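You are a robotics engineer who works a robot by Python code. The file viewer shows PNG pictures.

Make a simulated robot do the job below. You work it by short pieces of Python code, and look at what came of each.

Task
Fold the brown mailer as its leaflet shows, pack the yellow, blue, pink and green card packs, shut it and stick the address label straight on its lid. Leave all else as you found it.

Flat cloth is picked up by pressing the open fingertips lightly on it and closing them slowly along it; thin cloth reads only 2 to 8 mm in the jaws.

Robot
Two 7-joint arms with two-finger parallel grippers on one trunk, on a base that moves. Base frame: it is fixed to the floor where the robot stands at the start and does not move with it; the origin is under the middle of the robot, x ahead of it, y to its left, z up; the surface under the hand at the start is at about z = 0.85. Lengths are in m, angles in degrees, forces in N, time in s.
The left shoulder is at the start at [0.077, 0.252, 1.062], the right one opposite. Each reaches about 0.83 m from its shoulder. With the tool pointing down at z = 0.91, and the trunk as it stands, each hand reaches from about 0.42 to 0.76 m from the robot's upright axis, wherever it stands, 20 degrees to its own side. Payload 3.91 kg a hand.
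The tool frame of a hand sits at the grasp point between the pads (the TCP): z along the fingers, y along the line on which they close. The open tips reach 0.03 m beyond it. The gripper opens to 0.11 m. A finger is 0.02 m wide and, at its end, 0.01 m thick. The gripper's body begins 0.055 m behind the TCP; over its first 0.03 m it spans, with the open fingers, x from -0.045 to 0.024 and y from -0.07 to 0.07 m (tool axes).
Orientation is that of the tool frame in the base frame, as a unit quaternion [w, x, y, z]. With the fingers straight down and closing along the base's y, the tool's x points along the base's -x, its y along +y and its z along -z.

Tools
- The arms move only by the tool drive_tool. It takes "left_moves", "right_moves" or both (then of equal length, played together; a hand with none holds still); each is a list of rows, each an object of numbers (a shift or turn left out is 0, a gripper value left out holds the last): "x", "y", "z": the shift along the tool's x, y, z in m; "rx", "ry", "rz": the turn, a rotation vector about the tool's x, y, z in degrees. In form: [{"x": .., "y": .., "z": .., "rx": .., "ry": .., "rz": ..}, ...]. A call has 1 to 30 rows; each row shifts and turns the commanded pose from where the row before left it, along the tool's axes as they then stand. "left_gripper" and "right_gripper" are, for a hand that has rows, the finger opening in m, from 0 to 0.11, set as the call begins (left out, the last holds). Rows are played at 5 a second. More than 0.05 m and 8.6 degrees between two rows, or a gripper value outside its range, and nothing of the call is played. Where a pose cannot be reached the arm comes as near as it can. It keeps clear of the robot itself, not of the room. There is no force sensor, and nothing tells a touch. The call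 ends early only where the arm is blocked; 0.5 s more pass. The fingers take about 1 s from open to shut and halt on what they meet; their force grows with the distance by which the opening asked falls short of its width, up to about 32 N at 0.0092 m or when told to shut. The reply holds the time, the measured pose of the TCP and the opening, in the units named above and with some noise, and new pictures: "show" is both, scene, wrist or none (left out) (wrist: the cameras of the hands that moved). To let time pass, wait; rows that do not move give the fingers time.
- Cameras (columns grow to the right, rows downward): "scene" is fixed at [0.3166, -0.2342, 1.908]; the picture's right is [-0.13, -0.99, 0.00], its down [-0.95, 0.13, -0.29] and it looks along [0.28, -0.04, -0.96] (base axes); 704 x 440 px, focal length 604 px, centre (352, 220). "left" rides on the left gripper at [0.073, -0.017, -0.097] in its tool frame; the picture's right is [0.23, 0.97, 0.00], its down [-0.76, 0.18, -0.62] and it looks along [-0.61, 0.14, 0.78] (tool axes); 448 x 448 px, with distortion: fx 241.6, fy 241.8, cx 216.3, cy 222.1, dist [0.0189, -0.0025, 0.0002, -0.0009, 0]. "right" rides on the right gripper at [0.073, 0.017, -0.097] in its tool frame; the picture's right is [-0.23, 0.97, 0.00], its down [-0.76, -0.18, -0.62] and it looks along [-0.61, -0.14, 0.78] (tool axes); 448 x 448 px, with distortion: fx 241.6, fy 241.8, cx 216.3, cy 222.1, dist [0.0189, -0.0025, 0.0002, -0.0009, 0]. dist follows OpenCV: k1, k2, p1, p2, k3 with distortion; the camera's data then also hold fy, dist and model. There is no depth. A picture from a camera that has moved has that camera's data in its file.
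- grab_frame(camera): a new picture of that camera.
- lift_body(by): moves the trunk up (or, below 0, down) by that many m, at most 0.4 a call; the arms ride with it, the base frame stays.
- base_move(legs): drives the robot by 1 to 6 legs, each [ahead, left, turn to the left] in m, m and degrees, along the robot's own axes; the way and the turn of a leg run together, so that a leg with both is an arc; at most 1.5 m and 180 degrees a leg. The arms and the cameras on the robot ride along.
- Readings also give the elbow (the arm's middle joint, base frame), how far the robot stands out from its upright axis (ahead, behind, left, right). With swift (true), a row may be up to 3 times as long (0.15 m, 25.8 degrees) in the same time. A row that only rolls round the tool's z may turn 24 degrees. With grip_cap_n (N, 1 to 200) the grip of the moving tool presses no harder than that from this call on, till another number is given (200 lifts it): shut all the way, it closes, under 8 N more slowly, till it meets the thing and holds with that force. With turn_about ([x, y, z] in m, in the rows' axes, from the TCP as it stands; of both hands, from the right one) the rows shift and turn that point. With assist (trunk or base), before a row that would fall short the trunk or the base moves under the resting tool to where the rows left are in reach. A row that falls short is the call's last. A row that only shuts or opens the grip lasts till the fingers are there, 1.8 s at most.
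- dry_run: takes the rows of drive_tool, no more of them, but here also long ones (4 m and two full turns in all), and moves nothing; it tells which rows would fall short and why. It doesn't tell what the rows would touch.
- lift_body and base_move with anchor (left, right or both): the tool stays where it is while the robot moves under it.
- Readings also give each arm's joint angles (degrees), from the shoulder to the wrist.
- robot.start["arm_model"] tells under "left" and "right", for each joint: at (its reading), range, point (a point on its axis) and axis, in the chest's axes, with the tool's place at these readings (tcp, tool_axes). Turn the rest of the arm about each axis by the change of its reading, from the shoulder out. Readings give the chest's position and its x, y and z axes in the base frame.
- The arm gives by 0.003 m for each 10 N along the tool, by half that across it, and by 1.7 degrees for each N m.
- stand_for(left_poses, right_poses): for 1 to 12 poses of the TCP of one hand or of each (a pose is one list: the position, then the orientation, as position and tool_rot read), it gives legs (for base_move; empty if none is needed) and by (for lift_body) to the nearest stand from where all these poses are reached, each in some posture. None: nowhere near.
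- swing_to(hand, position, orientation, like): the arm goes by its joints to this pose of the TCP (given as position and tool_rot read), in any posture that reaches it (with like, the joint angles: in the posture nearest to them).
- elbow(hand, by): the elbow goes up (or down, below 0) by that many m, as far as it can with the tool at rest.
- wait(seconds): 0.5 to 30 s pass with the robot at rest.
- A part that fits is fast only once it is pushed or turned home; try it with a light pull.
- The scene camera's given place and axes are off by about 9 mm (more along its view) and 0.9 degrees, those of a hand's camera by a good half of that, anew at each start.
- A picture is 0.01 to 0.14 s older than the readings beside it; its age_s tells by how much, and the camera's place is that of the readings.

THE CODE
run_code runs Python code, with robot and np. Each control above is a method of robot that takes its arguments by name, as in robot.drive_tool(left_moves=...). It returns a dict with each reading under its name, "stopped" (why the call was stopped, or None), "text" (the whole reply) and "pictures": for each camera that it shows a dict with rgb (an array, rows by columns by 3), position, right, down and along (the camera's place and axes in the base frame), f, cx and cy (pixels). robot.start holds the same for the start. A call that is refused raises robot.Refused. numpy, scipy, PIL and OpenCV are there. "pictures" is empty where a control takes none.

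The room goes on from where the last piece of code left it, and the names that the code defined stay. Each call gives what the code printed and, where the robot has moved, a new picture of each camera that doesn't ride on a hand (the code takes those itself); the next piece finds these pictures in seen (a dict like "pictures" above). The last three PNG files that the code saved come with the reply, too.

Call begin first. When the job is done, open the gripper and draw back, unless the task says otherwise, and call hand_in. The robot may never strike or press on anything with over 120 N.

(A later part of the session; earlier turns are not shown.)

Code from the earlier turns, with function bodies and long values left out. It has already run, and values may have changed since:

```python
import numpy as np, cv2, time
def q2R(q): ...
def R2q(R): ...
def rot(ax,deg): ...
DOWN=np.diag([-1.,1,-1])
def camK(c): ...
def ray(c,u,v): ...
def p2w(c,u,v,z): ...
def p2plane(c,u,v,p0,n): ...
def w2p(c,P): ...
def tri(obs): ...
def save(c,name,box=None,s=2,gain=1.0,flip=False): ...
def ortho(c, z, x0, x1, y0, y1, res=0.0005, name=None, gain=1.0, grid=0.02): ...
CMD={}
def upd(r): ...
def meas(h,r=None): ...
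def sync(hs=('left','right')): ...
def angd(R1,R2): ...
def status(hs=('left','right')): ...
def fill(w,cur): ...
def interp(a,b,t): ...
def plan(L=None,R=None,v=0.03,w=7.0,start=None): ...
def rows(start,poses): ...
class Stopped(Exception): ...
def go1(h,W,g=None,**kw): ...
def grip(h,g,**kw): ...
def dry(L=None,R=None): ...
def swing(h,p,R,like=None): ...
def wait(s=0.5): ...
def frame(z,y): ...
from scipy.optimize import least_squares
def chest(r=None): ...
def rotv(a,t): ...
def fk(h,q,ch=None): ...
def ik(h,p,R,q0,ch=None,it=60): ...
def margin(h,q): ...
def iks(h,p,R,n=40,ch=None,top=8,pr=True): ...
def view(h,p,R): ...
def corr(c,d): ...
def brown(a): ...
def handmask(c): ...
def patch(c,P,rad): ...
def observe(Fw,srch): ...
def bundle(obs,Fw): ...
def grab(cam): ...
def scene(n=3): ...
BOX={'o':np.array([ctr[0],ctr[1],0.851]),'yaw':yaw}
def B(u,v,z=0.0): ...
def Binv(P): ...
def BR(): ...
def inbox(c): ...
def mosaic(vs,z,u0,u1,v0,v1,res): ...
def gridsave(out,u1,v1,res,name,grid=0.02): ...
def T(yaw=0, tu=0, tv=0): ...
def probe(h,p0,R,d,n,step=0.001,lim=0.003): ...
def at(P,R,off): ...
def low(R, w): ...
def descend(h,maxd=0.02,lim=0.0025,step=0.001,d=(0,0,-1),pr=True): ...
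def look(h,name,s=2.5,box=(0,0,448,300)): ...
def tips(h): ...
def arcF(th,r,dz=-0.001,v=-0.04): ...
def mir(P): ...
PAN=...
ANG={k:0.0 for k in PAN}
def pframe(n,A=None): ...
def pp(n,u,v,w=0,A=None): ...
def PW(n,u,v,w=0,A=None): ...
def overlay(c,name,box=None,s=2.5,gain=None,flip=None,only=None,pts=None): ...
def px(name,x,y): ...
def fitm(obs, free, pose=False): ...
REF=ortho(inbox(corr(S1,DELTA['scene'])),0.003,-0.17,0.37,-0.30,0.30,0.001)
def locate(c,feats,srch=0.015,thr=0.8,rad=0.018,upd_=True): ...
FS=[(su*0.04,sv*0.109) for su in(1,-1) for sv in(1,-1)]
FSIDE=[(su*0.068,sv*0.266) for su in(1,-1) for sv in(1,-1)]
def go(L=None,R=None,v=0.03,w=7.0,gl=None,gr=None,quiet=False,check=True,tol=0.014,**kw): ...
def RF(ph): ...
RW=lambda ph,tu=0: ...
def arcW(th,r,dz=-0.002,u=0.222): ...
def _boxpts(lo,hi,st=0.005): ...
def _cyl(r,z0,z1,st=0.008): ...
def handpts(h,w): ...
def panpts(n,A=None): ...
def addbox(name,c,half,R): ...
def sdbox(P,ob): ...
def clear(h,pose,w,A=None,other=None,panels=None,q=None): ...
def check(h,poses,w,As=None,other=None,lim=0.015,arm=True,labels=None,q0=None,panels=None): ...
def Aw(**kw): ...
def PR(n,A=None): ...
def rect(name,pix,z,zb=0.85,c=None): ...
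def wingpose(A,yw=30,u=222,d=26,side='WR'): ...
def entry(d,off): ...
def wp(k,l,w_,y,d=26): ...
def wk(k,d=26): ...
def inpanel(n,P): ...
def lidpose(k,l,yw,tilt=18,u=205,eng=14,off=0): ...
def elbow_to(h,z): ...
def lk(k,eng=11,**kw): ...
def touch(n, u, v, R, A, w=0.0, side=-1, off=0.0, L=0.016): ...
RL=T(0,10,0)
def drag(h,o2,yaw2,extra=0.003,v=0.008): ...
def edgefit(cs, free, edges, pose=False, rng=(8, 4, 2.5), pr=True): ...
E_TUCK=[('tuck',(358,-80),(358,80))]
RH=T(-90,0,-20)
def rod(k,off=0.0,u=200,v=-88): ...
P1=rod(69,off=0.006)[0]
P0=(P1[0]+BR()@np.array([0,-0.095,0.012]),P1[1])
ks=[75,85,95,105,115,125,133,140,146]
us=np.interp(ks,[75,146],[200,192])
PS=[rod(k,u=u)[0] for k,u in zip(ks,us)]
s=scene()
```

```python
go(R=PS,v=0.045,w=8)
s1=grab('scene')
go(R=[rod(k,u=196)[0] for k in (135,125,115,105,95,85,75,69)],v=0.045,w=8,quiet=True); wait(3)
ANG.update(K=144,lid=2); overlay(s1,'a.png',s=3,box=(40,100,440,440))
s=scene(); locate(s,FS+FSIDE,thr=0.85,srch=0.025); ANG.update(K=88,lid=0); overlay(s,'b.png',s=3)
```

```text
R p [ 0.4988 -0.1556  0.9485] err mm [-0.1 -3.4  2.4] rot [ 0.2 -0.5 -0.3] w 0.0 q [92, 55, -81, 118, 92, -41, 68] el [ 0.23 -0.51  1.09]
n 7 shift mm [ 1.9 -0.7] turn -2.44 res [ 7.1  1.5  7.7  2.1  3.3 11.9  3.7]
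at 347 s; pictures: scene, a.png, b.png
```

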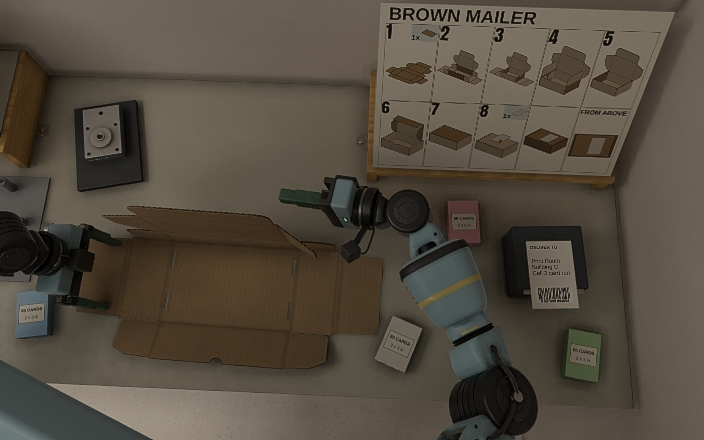

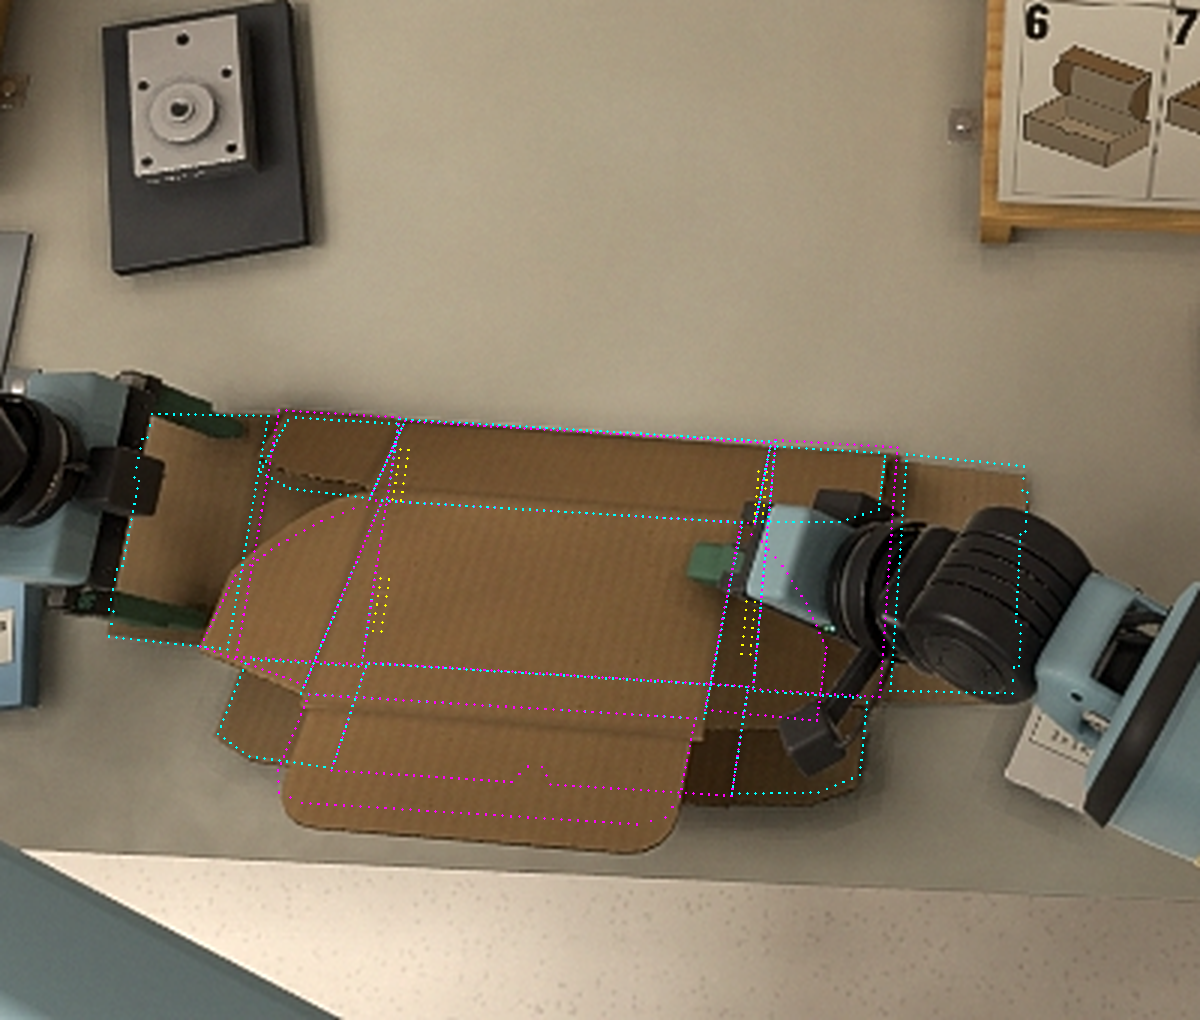

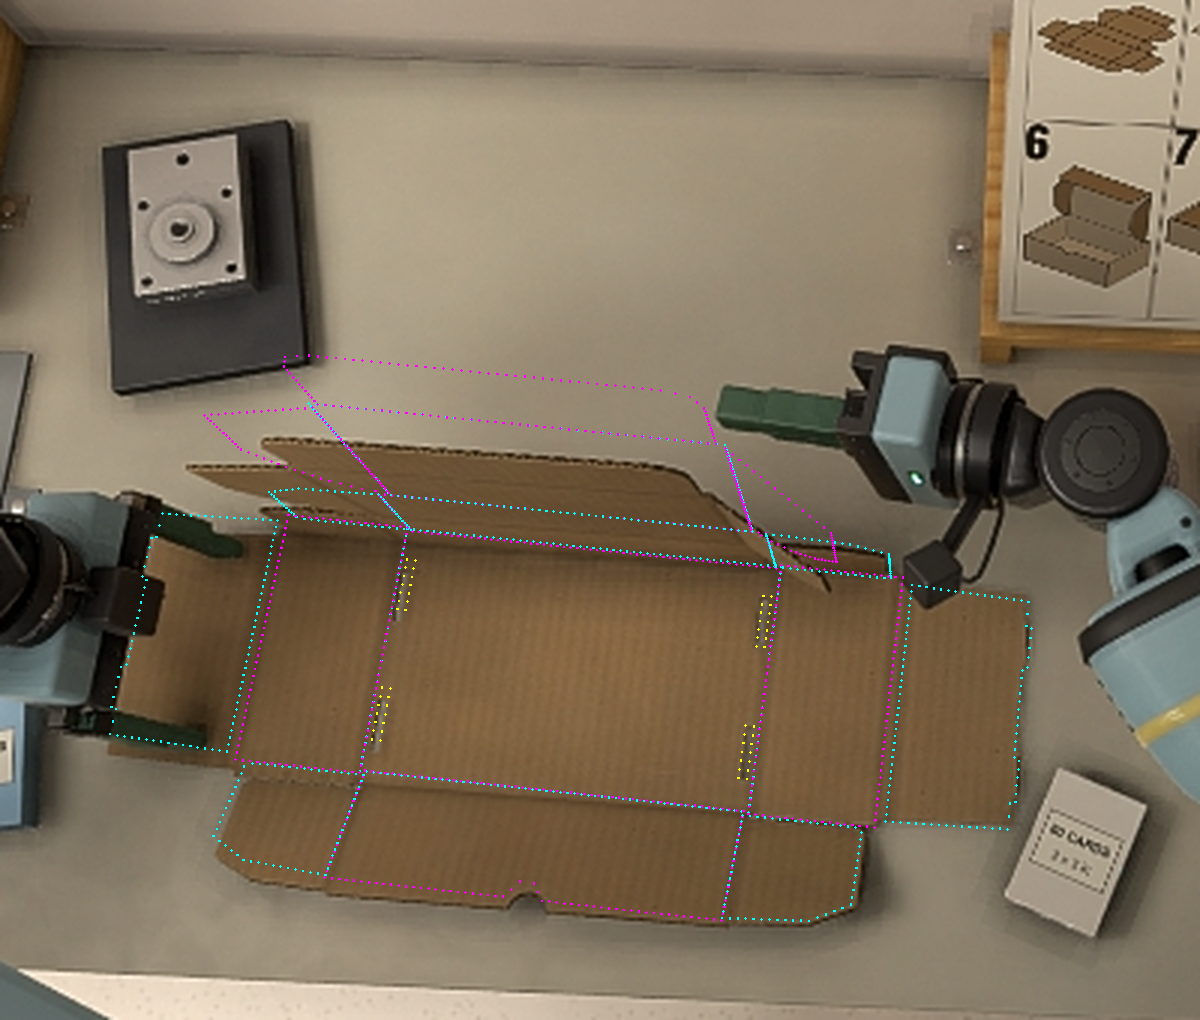

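```python
import inspect
def locate(c,feats=None,srch=0.015,thr=0.8,rad=0.018,upd_=True):
    A=[];Q=[]
    for u,v in feats or FS+FSIDE:
        i,j=int(round((0.37-u)/0.001)),int(round((0.30-v)/0.001)); k=int(rad*1000)
        Tm=cv2.resize(brown(REF[i-k:i+k+1,j-k:j+k+1]),None,fx=2,fy=2,interpolation=cv2.INTER_CUBIC)
        u,v=0.37-i*0.001,0.30-j*0.001; r=rad+srch
        I=cv2.resize(brown(ortho(inbox(c),0.003,u-r-1e-6,u+r,v-r-1e-6,v+r,0.001)),None,fx=2,fy=2,interpolation=cv2.INTER_CUBIC)
        m=cv2.matchTemplate(cv2.GaussianBlur(I,(0,0),1.2),cv2.GaussianBlur(Tm,(0,0),1.2),cv2.TM_CCOEFF_NORMED); _,mx,_,loc=cv2.minMaxLoc(m); o=(np.array(m.shape)-1)/2
        if mx>thr: A.append((u,v)); Q.append((u-(loc[1]-o[0])*0.0005,v-(loc[0]-o[1])*0.0005))
    A=np.array(A);Q=np.array(Q)
    if len(A)<2: print('too few',len(A)); return
    def fit(ix):
        a=A[ix]-A[ix].mean(0);q=Q[ix]-Q[ix].mean(0); th=np.arctan2((a[:,0]*q[:,1]-a[:,1]*q[:,0]).sum(),(a*q).sum()); R2=rot('z',np.degrees(th))[:2,:2]; t=Q[ix].mean(0)-R2@A[ix].mean(0)
        return th,t,np.linalg.norm(A@R2.T+t-Q,axis=1)
    best=max(([i,j] for i in range(len(A)) for j in range(i)),key=lambda ix:np.exp(-(fit(ix)[2]/0.0015)**2).sum())
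    ix=np.where(fit(best)[2]<0.002)[0]
    if len(ix)<2: print('no fit'); return
    th,t,e=fit(ix)
    print('n',len(ix),'/',len(A),'shift mm',np.round(t*1000,1),'turn',round(np.degrees(th),2),'res',np.round(e*1000,1))
    if upd_: BOX['o']=B(t[0],t[1],0); BOX['yaw']+=np.degrees(th)
BOX.update(o=np.array([0.5385,-0.048,0.85]),yaw=-11.5)
go(L=[(CMD['left'][0]+[0,0,0.05],None),(B(-0.02,0.30,0.14),None)],R=[(CMD['right'][0]+BR()@np.array([0,-0.10,0.02]),None),(B(0.06,-0.26,0.12),BR()@rot('x',50)@rot('z',90)@DOWN)],quiet=True); wait(2)
s=scene(); locate(s); ANG.update(K=95); c=grab('right')
overlay(s,'a.png',s=3); overlay(c,'b.png',flip=True)
```

```text
n 8 / 8 shift mm [ 1.1 -0.6] turn -0.2 res [0.2 0.4 0.1 0.3 0.3 0.3 0.3 0.3]
at 353 s; pictures: scene, a.png, b.png
```

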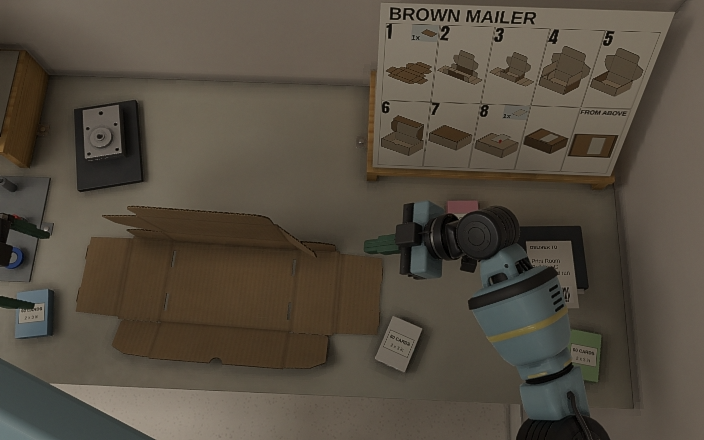

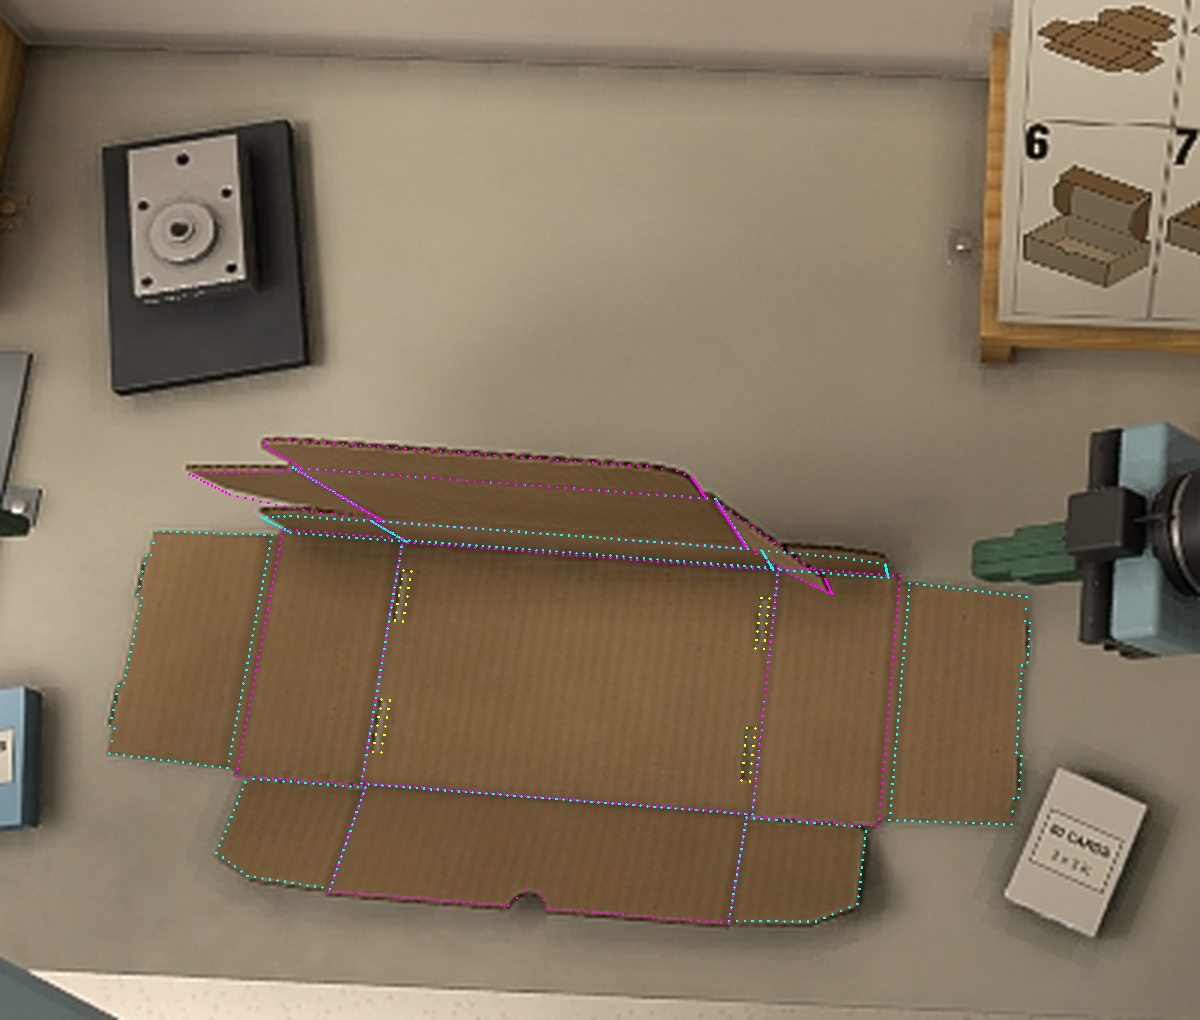

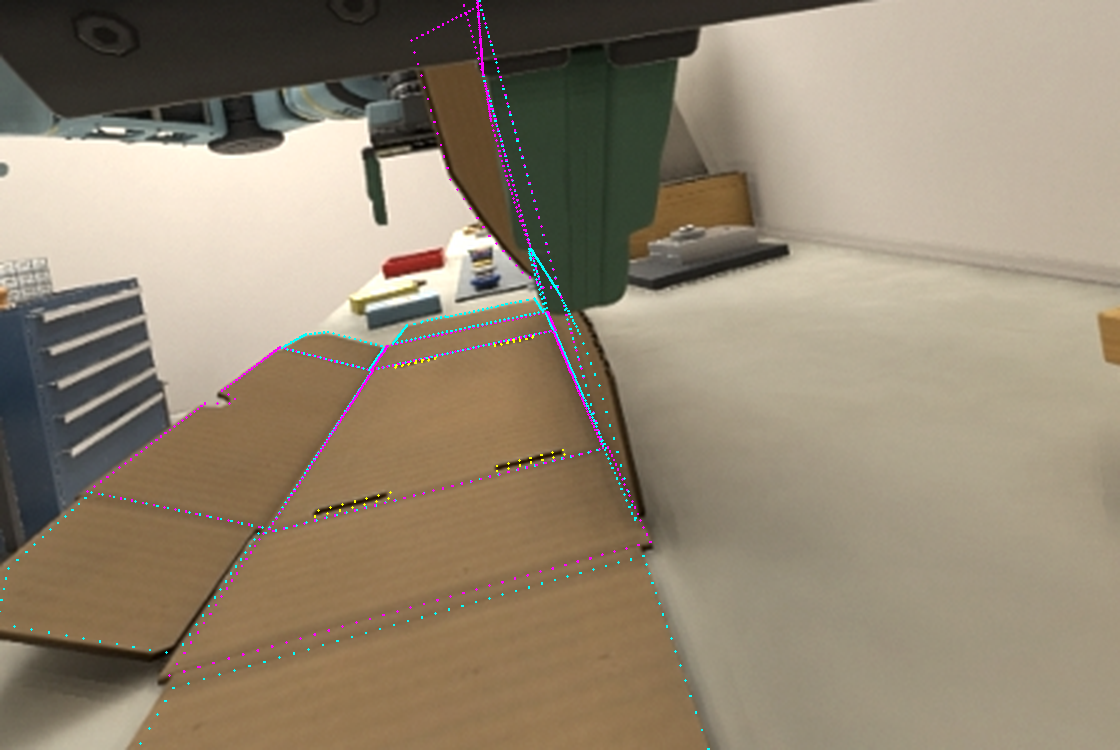

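```python
ANG.update(K=91.7,lid=4.5,WL=0)
def press(n,u,v,R,A=None,w=0.0,side=-1,off=0.0,ref=(0,0,0.03),parts=('f+','f-')):
    # tool point ref over flat point (u,v) of panel n; shifted along the normal until the fingers just touch that face
    Rp=PR(n,A); N=Rp[:,2]*side; H=handpts('right',w); C=(np.vstack([H[k] for k in parts])-np.array(ref))@R.T
    Lc=C@Rp*1000+[u,v,0]; poly=np.array(PAN[n][3],np.float32); poly=cv2.convexHull(poly)
    ins=np.array([cv2.pointPolygonTest(poly,(float(a),float(b)),True)>-0.5 for a,b,_ in Lc])
    d=-(C[ins]@N).min()
    return (PW(n,u,v,0,A)+N*(d+0.001+off)-R@np.array(ref),R)
def fpush(k,off=0.0):
    A=Aw(F=k); R=T(90,np.interp(k,[27,70,145],[44,44,30]),0)
    r=np.interp(k,[27,45,90,145],[54,53,54,57])
    return press('F',-74-r,-32,R,A,off=off,ref=(0,-0.009,0.03)),A
ks=[27,35,45,55,65,75,85,95,105,115,125,134,142]
HF=at(B(0.018,0.105,0.004),T(0,9,0),(0,0,0.03))
check('right',[fpush(k)[0] for k in ks],0,[fpush(k)[1] for k in ks],labels=ks,lim=0.02,other=(HF,0.11),q0=[105,19,-96,115,74,-86,7])
check('left',[HF]*4,0.11,[fpush(k)[1] for k in (27,90,120,145)],lim=0.025)
```

```text
27 q [ 105    6 -116  134   33 -109   43] m5 f-/F:0 f+/table:6 f+/F:9 f-/table:13
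35 q [ 106    6 -115  134   34 -109   43] m5 f-/F:1 f+/F:9 f+/table:15
45 q [ 107    7 -113  134   36 -108   41] m6 f-/F:1 f+/F:10
55 q [ 108    8 -112  134   36 -107   40] m7 f-/F:1 f+/F:9
65 q [ 109    9 -112  134   37 -106   39] m8 f-/F:0 f+/F:9
75 q [ 110   10 -110  133   38 -104   37] m10 f-/F:0 f+/F:8
85 q [ 110   12 -109  132   41 -102   35] m12 f-/F:0 f+/F:8
95 q [ 111   14 -108  130   43  -99   32] m13 f-/F:0 f+/F:7
105 q [ 111   15 -107  128   44  -97   29] m15 f-/F:0 f+/F:6
115 q [ 111   16 -106  126   46  -94   27] m17 f-/F:1 f+/F:5
125 q [ 111   17 -105  124   48  -92   24] m19 f-/F:1 f+/F:4
134 q [ 111   17 -105  122   49  -90   22] m21 f-/F:0 f+/F:2
142 q [ 111   18 -105  121   50  -88   21] m23 f-/F:0 f+/F:1
0 q [ 99  29 -87 101  68 -85  70] m29 f+/SL:0 f-/base:1 f+/table:2 f-/table:2 wrist/WL:14 wrist/lid:14 wrist/tuck:15 f+/TL:19 body/WL:19
1 q [ 99  29 -87 101  68 -85  70] m29 f+/SL:0 f-/base:1 f+/table:2 f-/table:2 wrist/WL:14 wrist/lid:14 wrist/tuck:15 f+/TL:19 body/WL:19
2 q [ 99  29 -87 101  68 -85  70] m29 f+/SL:0 f-/base:1 f+/table:2 f-/table:2 wrist/WL:14 wrist/lid:14 wrist/tuck:15 f+/TL:19 body/WL:19
3 q [ 99  29 -87 101  68 -85  70] m29 f+/SL:0 f-/base:1 f+/table:2 f-/table:2 wrist/WL:14 wrist/lid:14 f-/F:15 wrist/tuck:15 f+/TL:19
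at 353 s; pictures: none, as the robot has not moved
```

```python
RH=T(0,10,0)
go(L=[(B(-0.02,0.20,0.14),T(-20,10,0)),at(B(0.018,0.105,0.08),RH,(0,0,0.03)),at(B(0.018,0.105,0.01),RH,(0,0,0.03))],gl=0.11,quiet=True)
go(L=[at(B(0.018,0.105,-0.006),RH,(0,0,0.03))],v=0.005); tips('left')
P1=fpush(27,off=0.003)[0]; P0=(P1[0]+BR()@np.array([-0.028,0,0.002]),P1[1])
go(R=[(B(-0.08,-0.22,0.14),T(90,10,10)),(P0[0]+BR()@np.array([0.01,-0.04,0.07]),T(90,35,0)),(P0[0]+[0,0,0.03],P0[1]),P0])
s=scene(); locate(s,upd_=False,thr=0.9); overlay(grab('right'),'a.png',flip=True)
```

```text
L p [0.5723 0.051  0.8835] err mm [-1.  -0.4 10. ] rot [-0.  -0.3  0.1] w 0.1095 q [100, 29, -88, 102, 67, -84, 71] el [0.47 0.36 1.09]
left tips (box mm) [array([ 17.2, 159.1,   4. ]), array([17.3, 49.6,  4. ])]
right hand would fall short: row 2, 3, 4 (row 2: joint 4 at its end (1 is at the shoulder); short by 0.112 m and 16.0 degrees; another posture of the arm reaches the last pose; with assist the robot looks for a place from which the rows are in reach)
Traceback (most recent call last):
  File "code61", line 6, in <module>
    go(R=[(B(-0.08,-0.22,0.14),T(90,10,10)),(P0[0]+BR()@np.array([0.01,-0.04,0.07]),T(90,35,0)),(P0[0]+[0,0,0.03],P0[1]),P0])
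    ~~^^^^^^^^^^^^^^^^^^^^^^^^^^^^^^^^^^^^^^^^^^^^^^^^^^^^^^^^^^^^^^^^^^^^^^^^^^^^^^^^^^^^^^^^^^^^^^^^^^^^^^^^^^^^^^^^^^^^^^^
  File "code22", line 12, in go
    if 'every row is in reach' not in t: print(t); raise Stopped('dry run')
                                                   ^^^^^^^^^^^^^^^^^^^^^^^^
Stopped: dry run
at 359 s; pictures: scene
```

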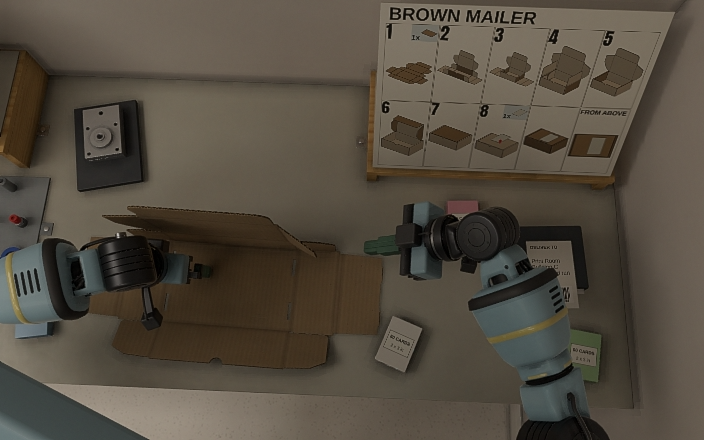

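```python
tp=lambda u,v,z,R: at(B(u,v,z),R,(0,0,0.03))
P0=(P1[0]+BR()@np.array([-0.02,0,0.002]),P1[1]); print(Binv(P0[0]+P0[1][:,2]*0.03))
path=[(B(-0.05,-0.20,0.13),T(90,0,10)),tp(-0.13,-0.08,0.07,T(90,10,0)),tp(-0.16,-0.032,0.045,T(90,20,0)),tp(-0.156,-0.032,0.022,T(90,35,0)),P0]
check('right',path,0,lim=0.02,other=(CMD['left'],0.11))
go(R=path)
s=scene(); locate(s,upd_=False,thr=0.9); overlay(grab('right'),'a.png',flip=True)
```

```text
[-0.1533 -0.032   0.0124]
0 q [ 93  51 -65 120  87 -95 -21] m20 
1 q [  95   27  -79  132   69 -105   13] m9 
2 q [  94   15  -89  134   55 -110   25] m5 f-/F:18
3 q [  94   11 -102  136   36 -114   32] m0 f-/F:11 f+/table:17
4 q [ 100    5 -115  135   31 -115   43] m0 f+/table:6 f-/table:12 f-/F:16
R p [ 0.3621 -0.0468  0.8843] err mm [-0.4 -2.   0.4] rot [ 0.4 -0.1 -0.1] w 0.0 q [112, -1, -122, 136, 40, -106, 56] el [ 0.41 -0.25  1.14]
n 4 / 4 shift mm [0.9 0.1] turn -0.06 res [0.3 0.5 1.3 0.6]
at 363 s; pictures: scene, a.png
```

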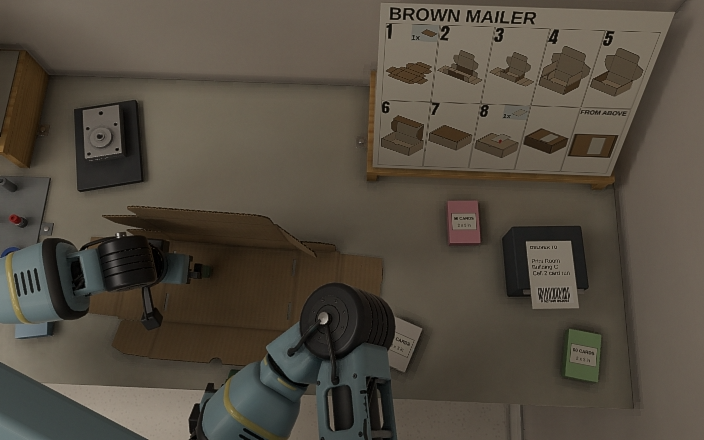

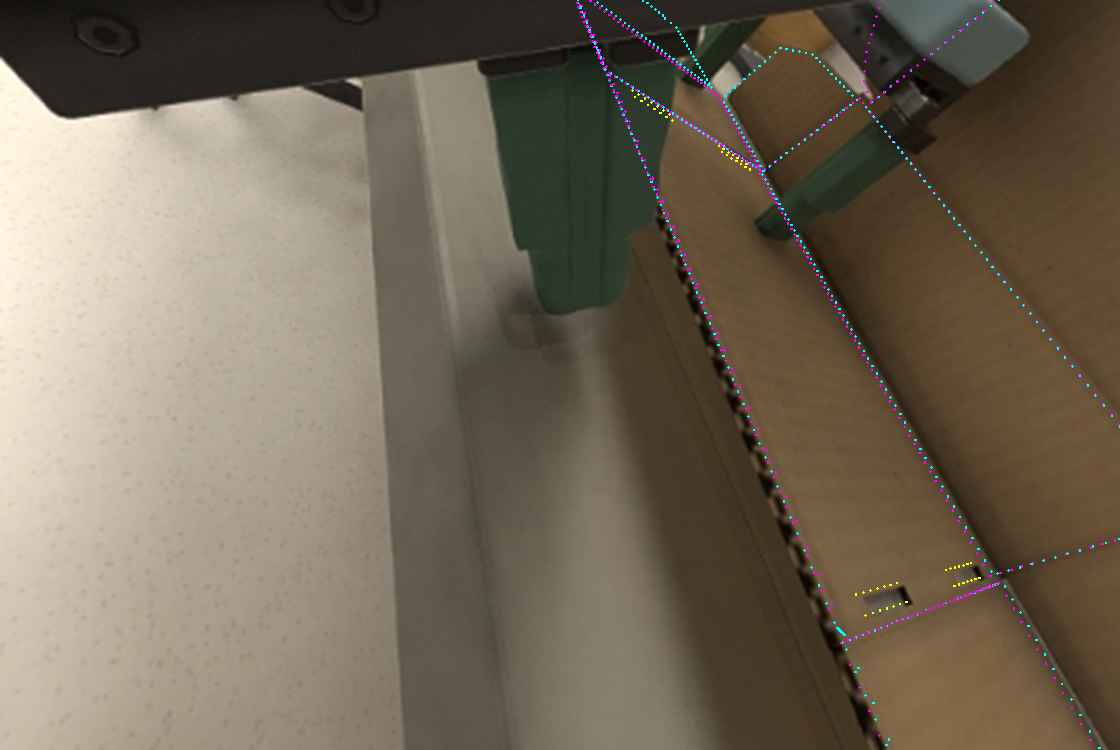

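```python
ks=[27,35,45,55,65,75,85,95,105,115,125,133,140]
go(R=[P1]+[fpush(k)[0] for k in ks],v=0.03,w=8)
c=grab('right'); overlay_A=dict(ANG); ANG['F']=140; overlay(c,'a.png',flip=True)
go(R=[fpush(k)[0] for k in (130,120,110,100,90,80,70,62)],v=0.03,w=8,quiet=True); wait(3)
ANG['F']=88; s=scene(); locate(s,thr=0.9); overlay(grab('right'),'b.png',flip=True); overlay(s,'c.png',s=3)
```

```text
R p [ 0.4769 -0.0717  0.9137] err mm [-2.9 -2.6  4. ] rot [ 0.2 -0.3 -0.1] w 0.0 q [120, 15, -113, 122, 54, -80, 27] el [ 0.39 -0.34  1.2 ]
n 2 / 2 shift mm [ 3.  -0.5] turn 0.53 res [0.1 0.1]
at 371 s; pictures: scene, a.png, b.png, c.png
```

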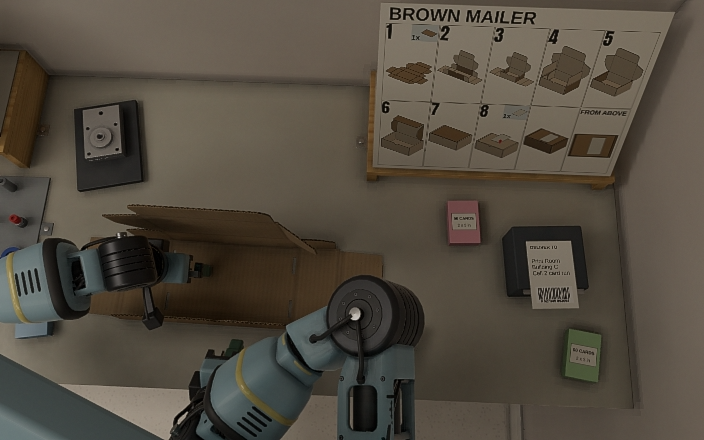

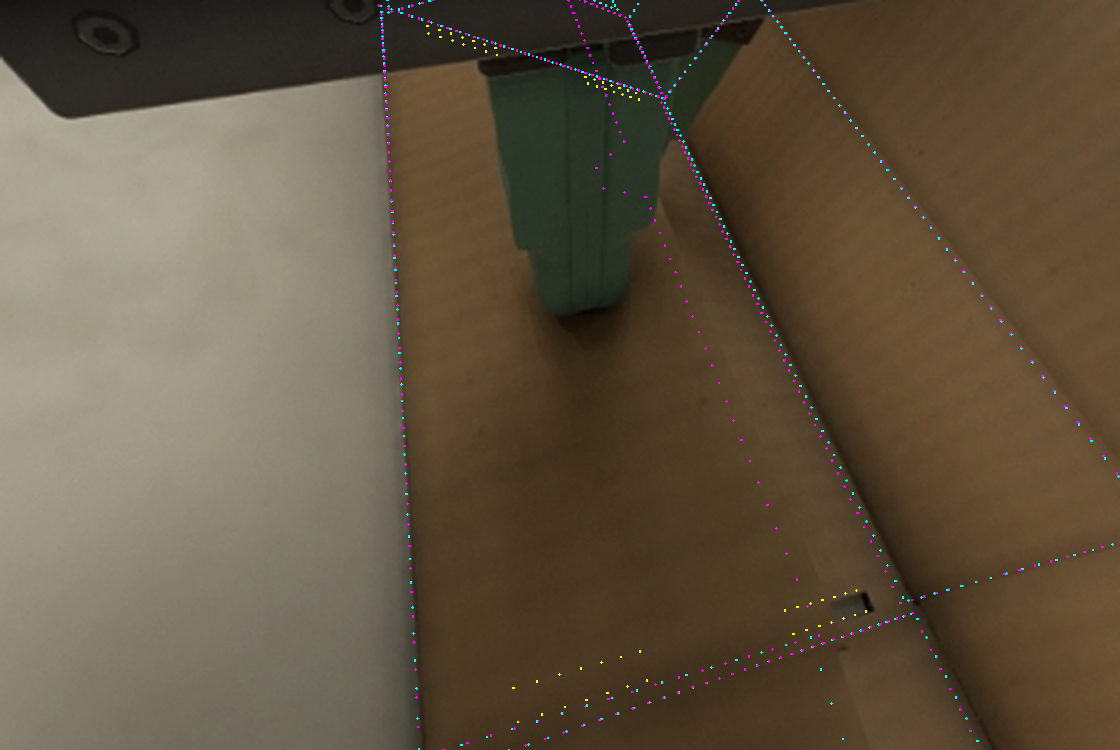

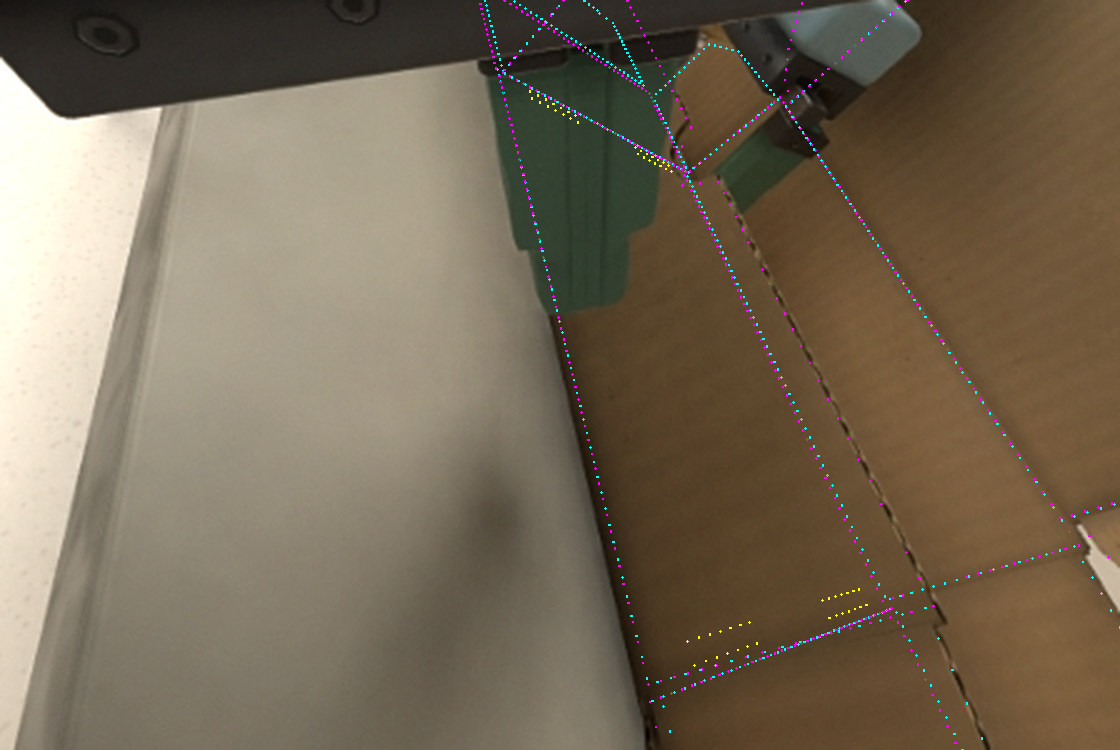

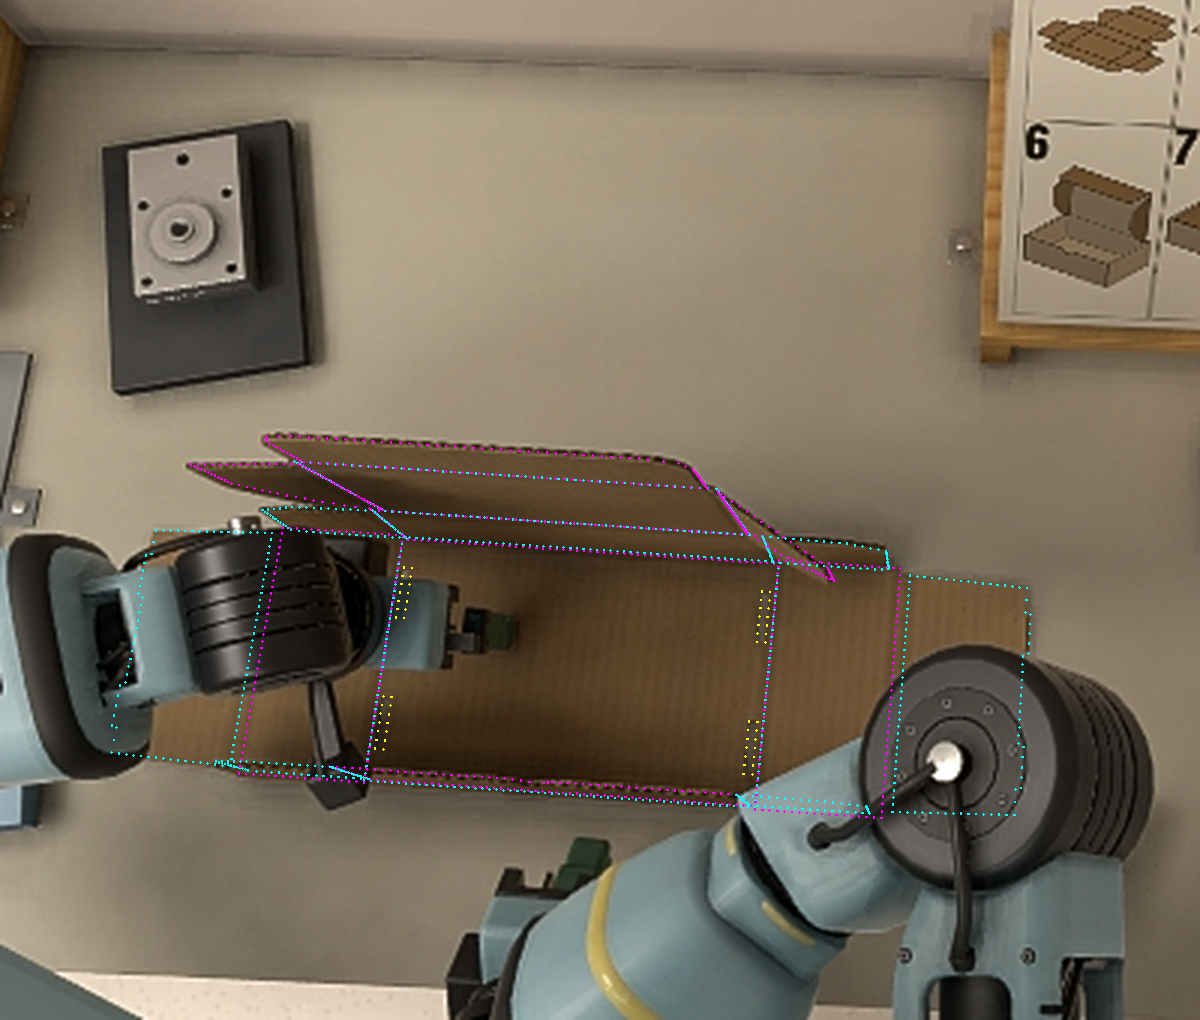

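```python
ANG['F']=88.5
go(R=[tp(-0.135,-0.04,0.09,T(90,22,0)),tp(-0.09,-0.12,0.12,T(90,5,10)),(B(-0.03,-0.24,0.16),T(70,0,35))],quiet=True)
s=scene(); locate(s,thr=0.88); overlay(s,'a.png',s=3)
ws=[29,15,0,-15,-33]
def wf(a,d=10): return wingpose(Aw(WR=a),-12,u=222,d=d)
check('right',[wf(29,80),wf(29,40)]+[wf(a) for a in ws],0.02,[None,None]+[Aw(WR=a) for a in ws],lim=0.03,other=(CMD['left'],0.11))
```

```text
n 3 / 4 shift mm [1.1 0.3] turn -0.57 res [0.1 0.7 4.5 0.5]
0 q [ 65  70 -58 119 145 -12 -82] m19 f+/WR:16 f-/WR:17
1 q [ 77  65 -70 117 137  -8 -73] m26 f+/WR:9 f-/WR:9
2 q [ 85  61 -79 114 134  -4 -69] m29 f-/WR:9 f+/WR:9 f+/lid:12 f-/lid:12 body/WR:23
3 q [ 75  55 -61 103 136 -31 -76] m27 f+/WR:9 f-/WR:9 f+/lid:12 f-/lid:12 body/WR:23
4 q [ 79  48 -58  88 140 -54 -83] m24 f-/WR:9 f+/WR:9 f-/lid:12 f+/lid:12 body/WR:23
5 q [ 86  39 -60  71 141 -76 -89] m22 f-/WR:9 f+/WR:9 f-/lid:12 f+/lid:12 body/WR:23
6 q [  95   25  -64   45  140 -102  -99] m13 f-/WR:9 f+/WR:9 f+/lid:12 f-/lid:12 body/WR:23
at 374 s; pictures: scene, a.png
```

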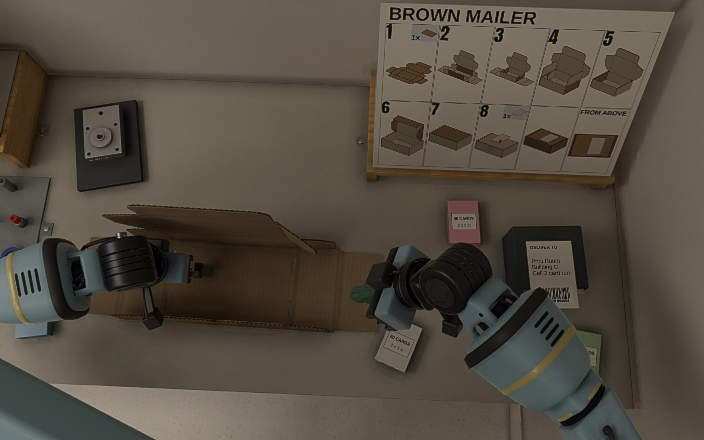

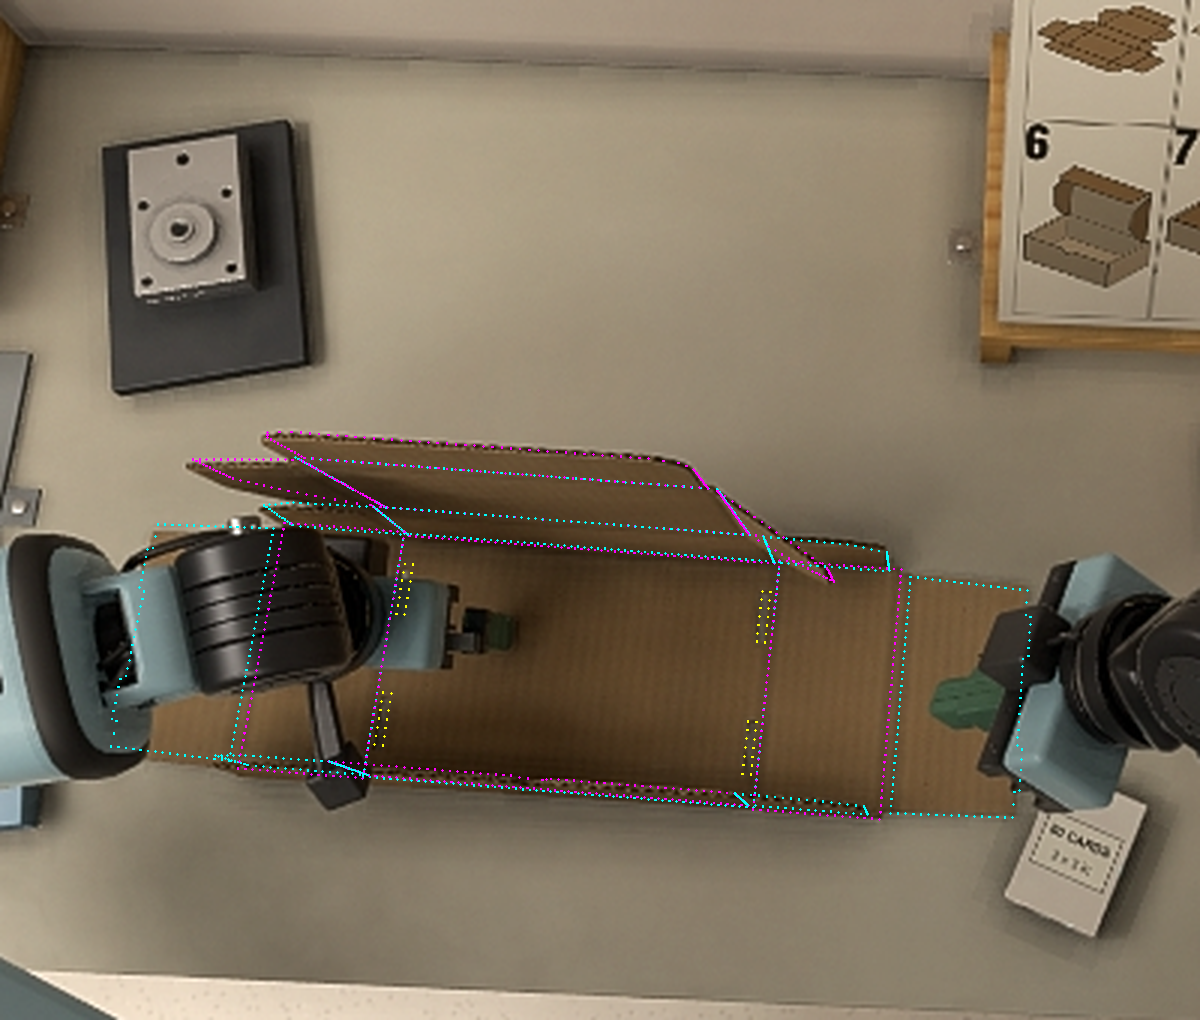

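```python
BOX['yaw']+=0.57; BOX['o']=B(-0.0011,-0.0003,0)
def wf(a,d=10): return wingpose(Aw(WR=a),-15,u=222,d=d)
def mixed(d): return at(PW('WR',222+(d-10)*0.27,-104.5-d,-4*(1-min(1,(d-10)/50)),Aw(WR=29)),wf(14)[1],(0,0,0.03))
path=[mixed(85),mixed(60),mixed(35),mixed(12)]
check('right',[interp(CMD['right'],path[0],.5)]+path,0.034,lim=0.03,other=(CMD['left'],0.11))
go(R=path[:1],gr=0.034)
overlay(grab('right'),'a.png',flip=True)
```

```text
0 q [103  72 -84 113 126 -45 -49] m30 
1 q [ 86  70 -74 110 153 -34 -87] m11 f-/WR:21 f+/WR:28
2 q [ 87  66 -75 108 151 -32 -85] m13 f+/WR:15 f-/WR:15
3 q [ 89  61 -76 105 149 -30 -84] m15 f+/WR:6 f-/WR:17
4 q [ 90  58 -78 102 147 -29 -83] m16 f+/WR:0 f+/lid:18 f-/WR:19 f-/lid:19 body/WR:27
R p [ 0.5139 -0.2569  1.0224] err mm [-0.8 -1.5  0.9] rot [-0.1 -0.3 -0.1] w 0.0339 q [85, 70, -72, 110, 153, -34, -88] el [ 0.15 -0.55  1.11]
at 376 s; pictures: scene, a.png
```

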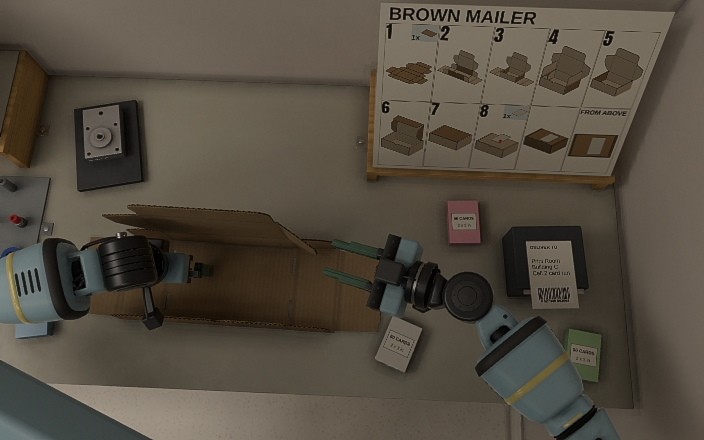

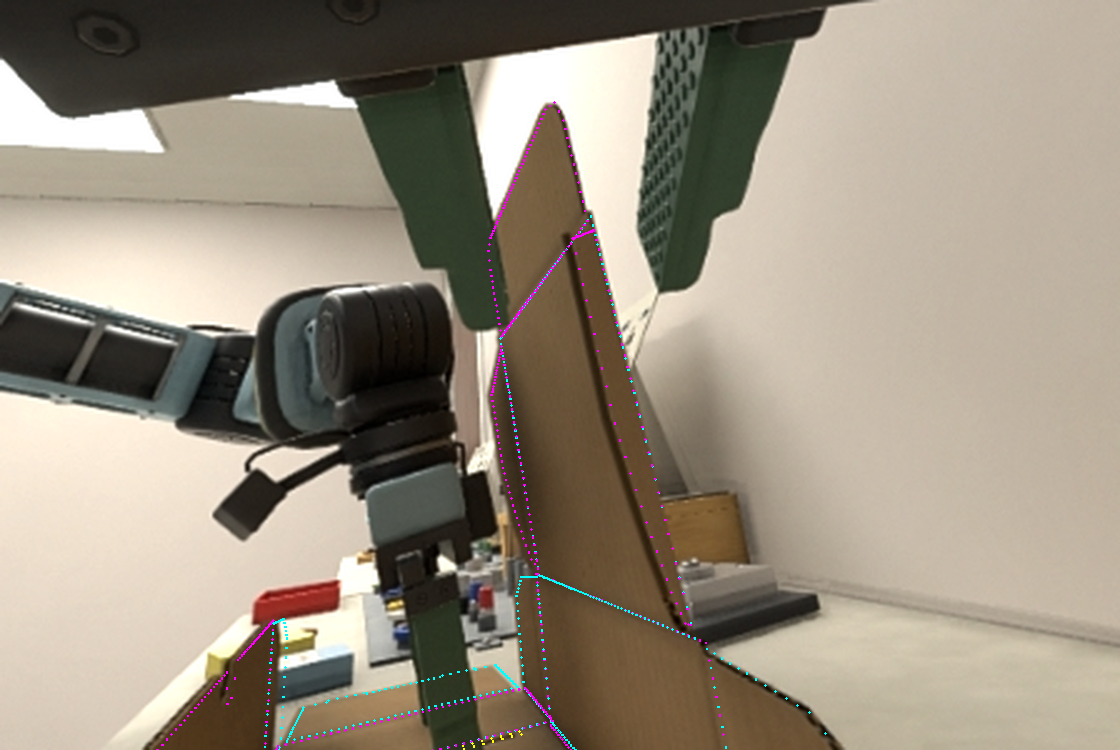

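```python
go(R=path[1:3]+[wf(14,12)],v=0.012,quiet=True)
go(R=[wf(14,12)],gr=0.003)
go(R=[wf(a,12) for a in range(10,-34,-4)],v=0.02)
ANG['WR']=-30; overlay(grab('right'),'a.png',flip=True); wait(1)
go(R=[wf(a,12) for a in (-24,-18,-12,-6)],v=0.02,quiet=True)
go(R=[wf(-3,12)],gr=0.04,quiet=True); wait(2)
ANG['WR']=0; overlay(grab('right'),'b.png',flip=True); overlay(scene(),'c.png',s=3)
```

```text
R p [ 0.5652 -0.2027  1.008 ] err mm [-1.2 -1.   2.5] rot [ 0.  -0.1  0.1] w 0.0033 q [84, 57, -71, 103, 141, -31, -78] el [ 0.21 -0.52  1.07]
R p [ 0.5957 -0.2052  1.0096] err mm [-1.2 -1.8  0.8] rot [ 0.3  0.2 -0.2] w 0.0031 q [96, 29, -70, 51, 143, -96, -99] el [ 0.34 -0.41  1.08]
at 387 s; pictures: scene, a.png, b.png, c.png
```

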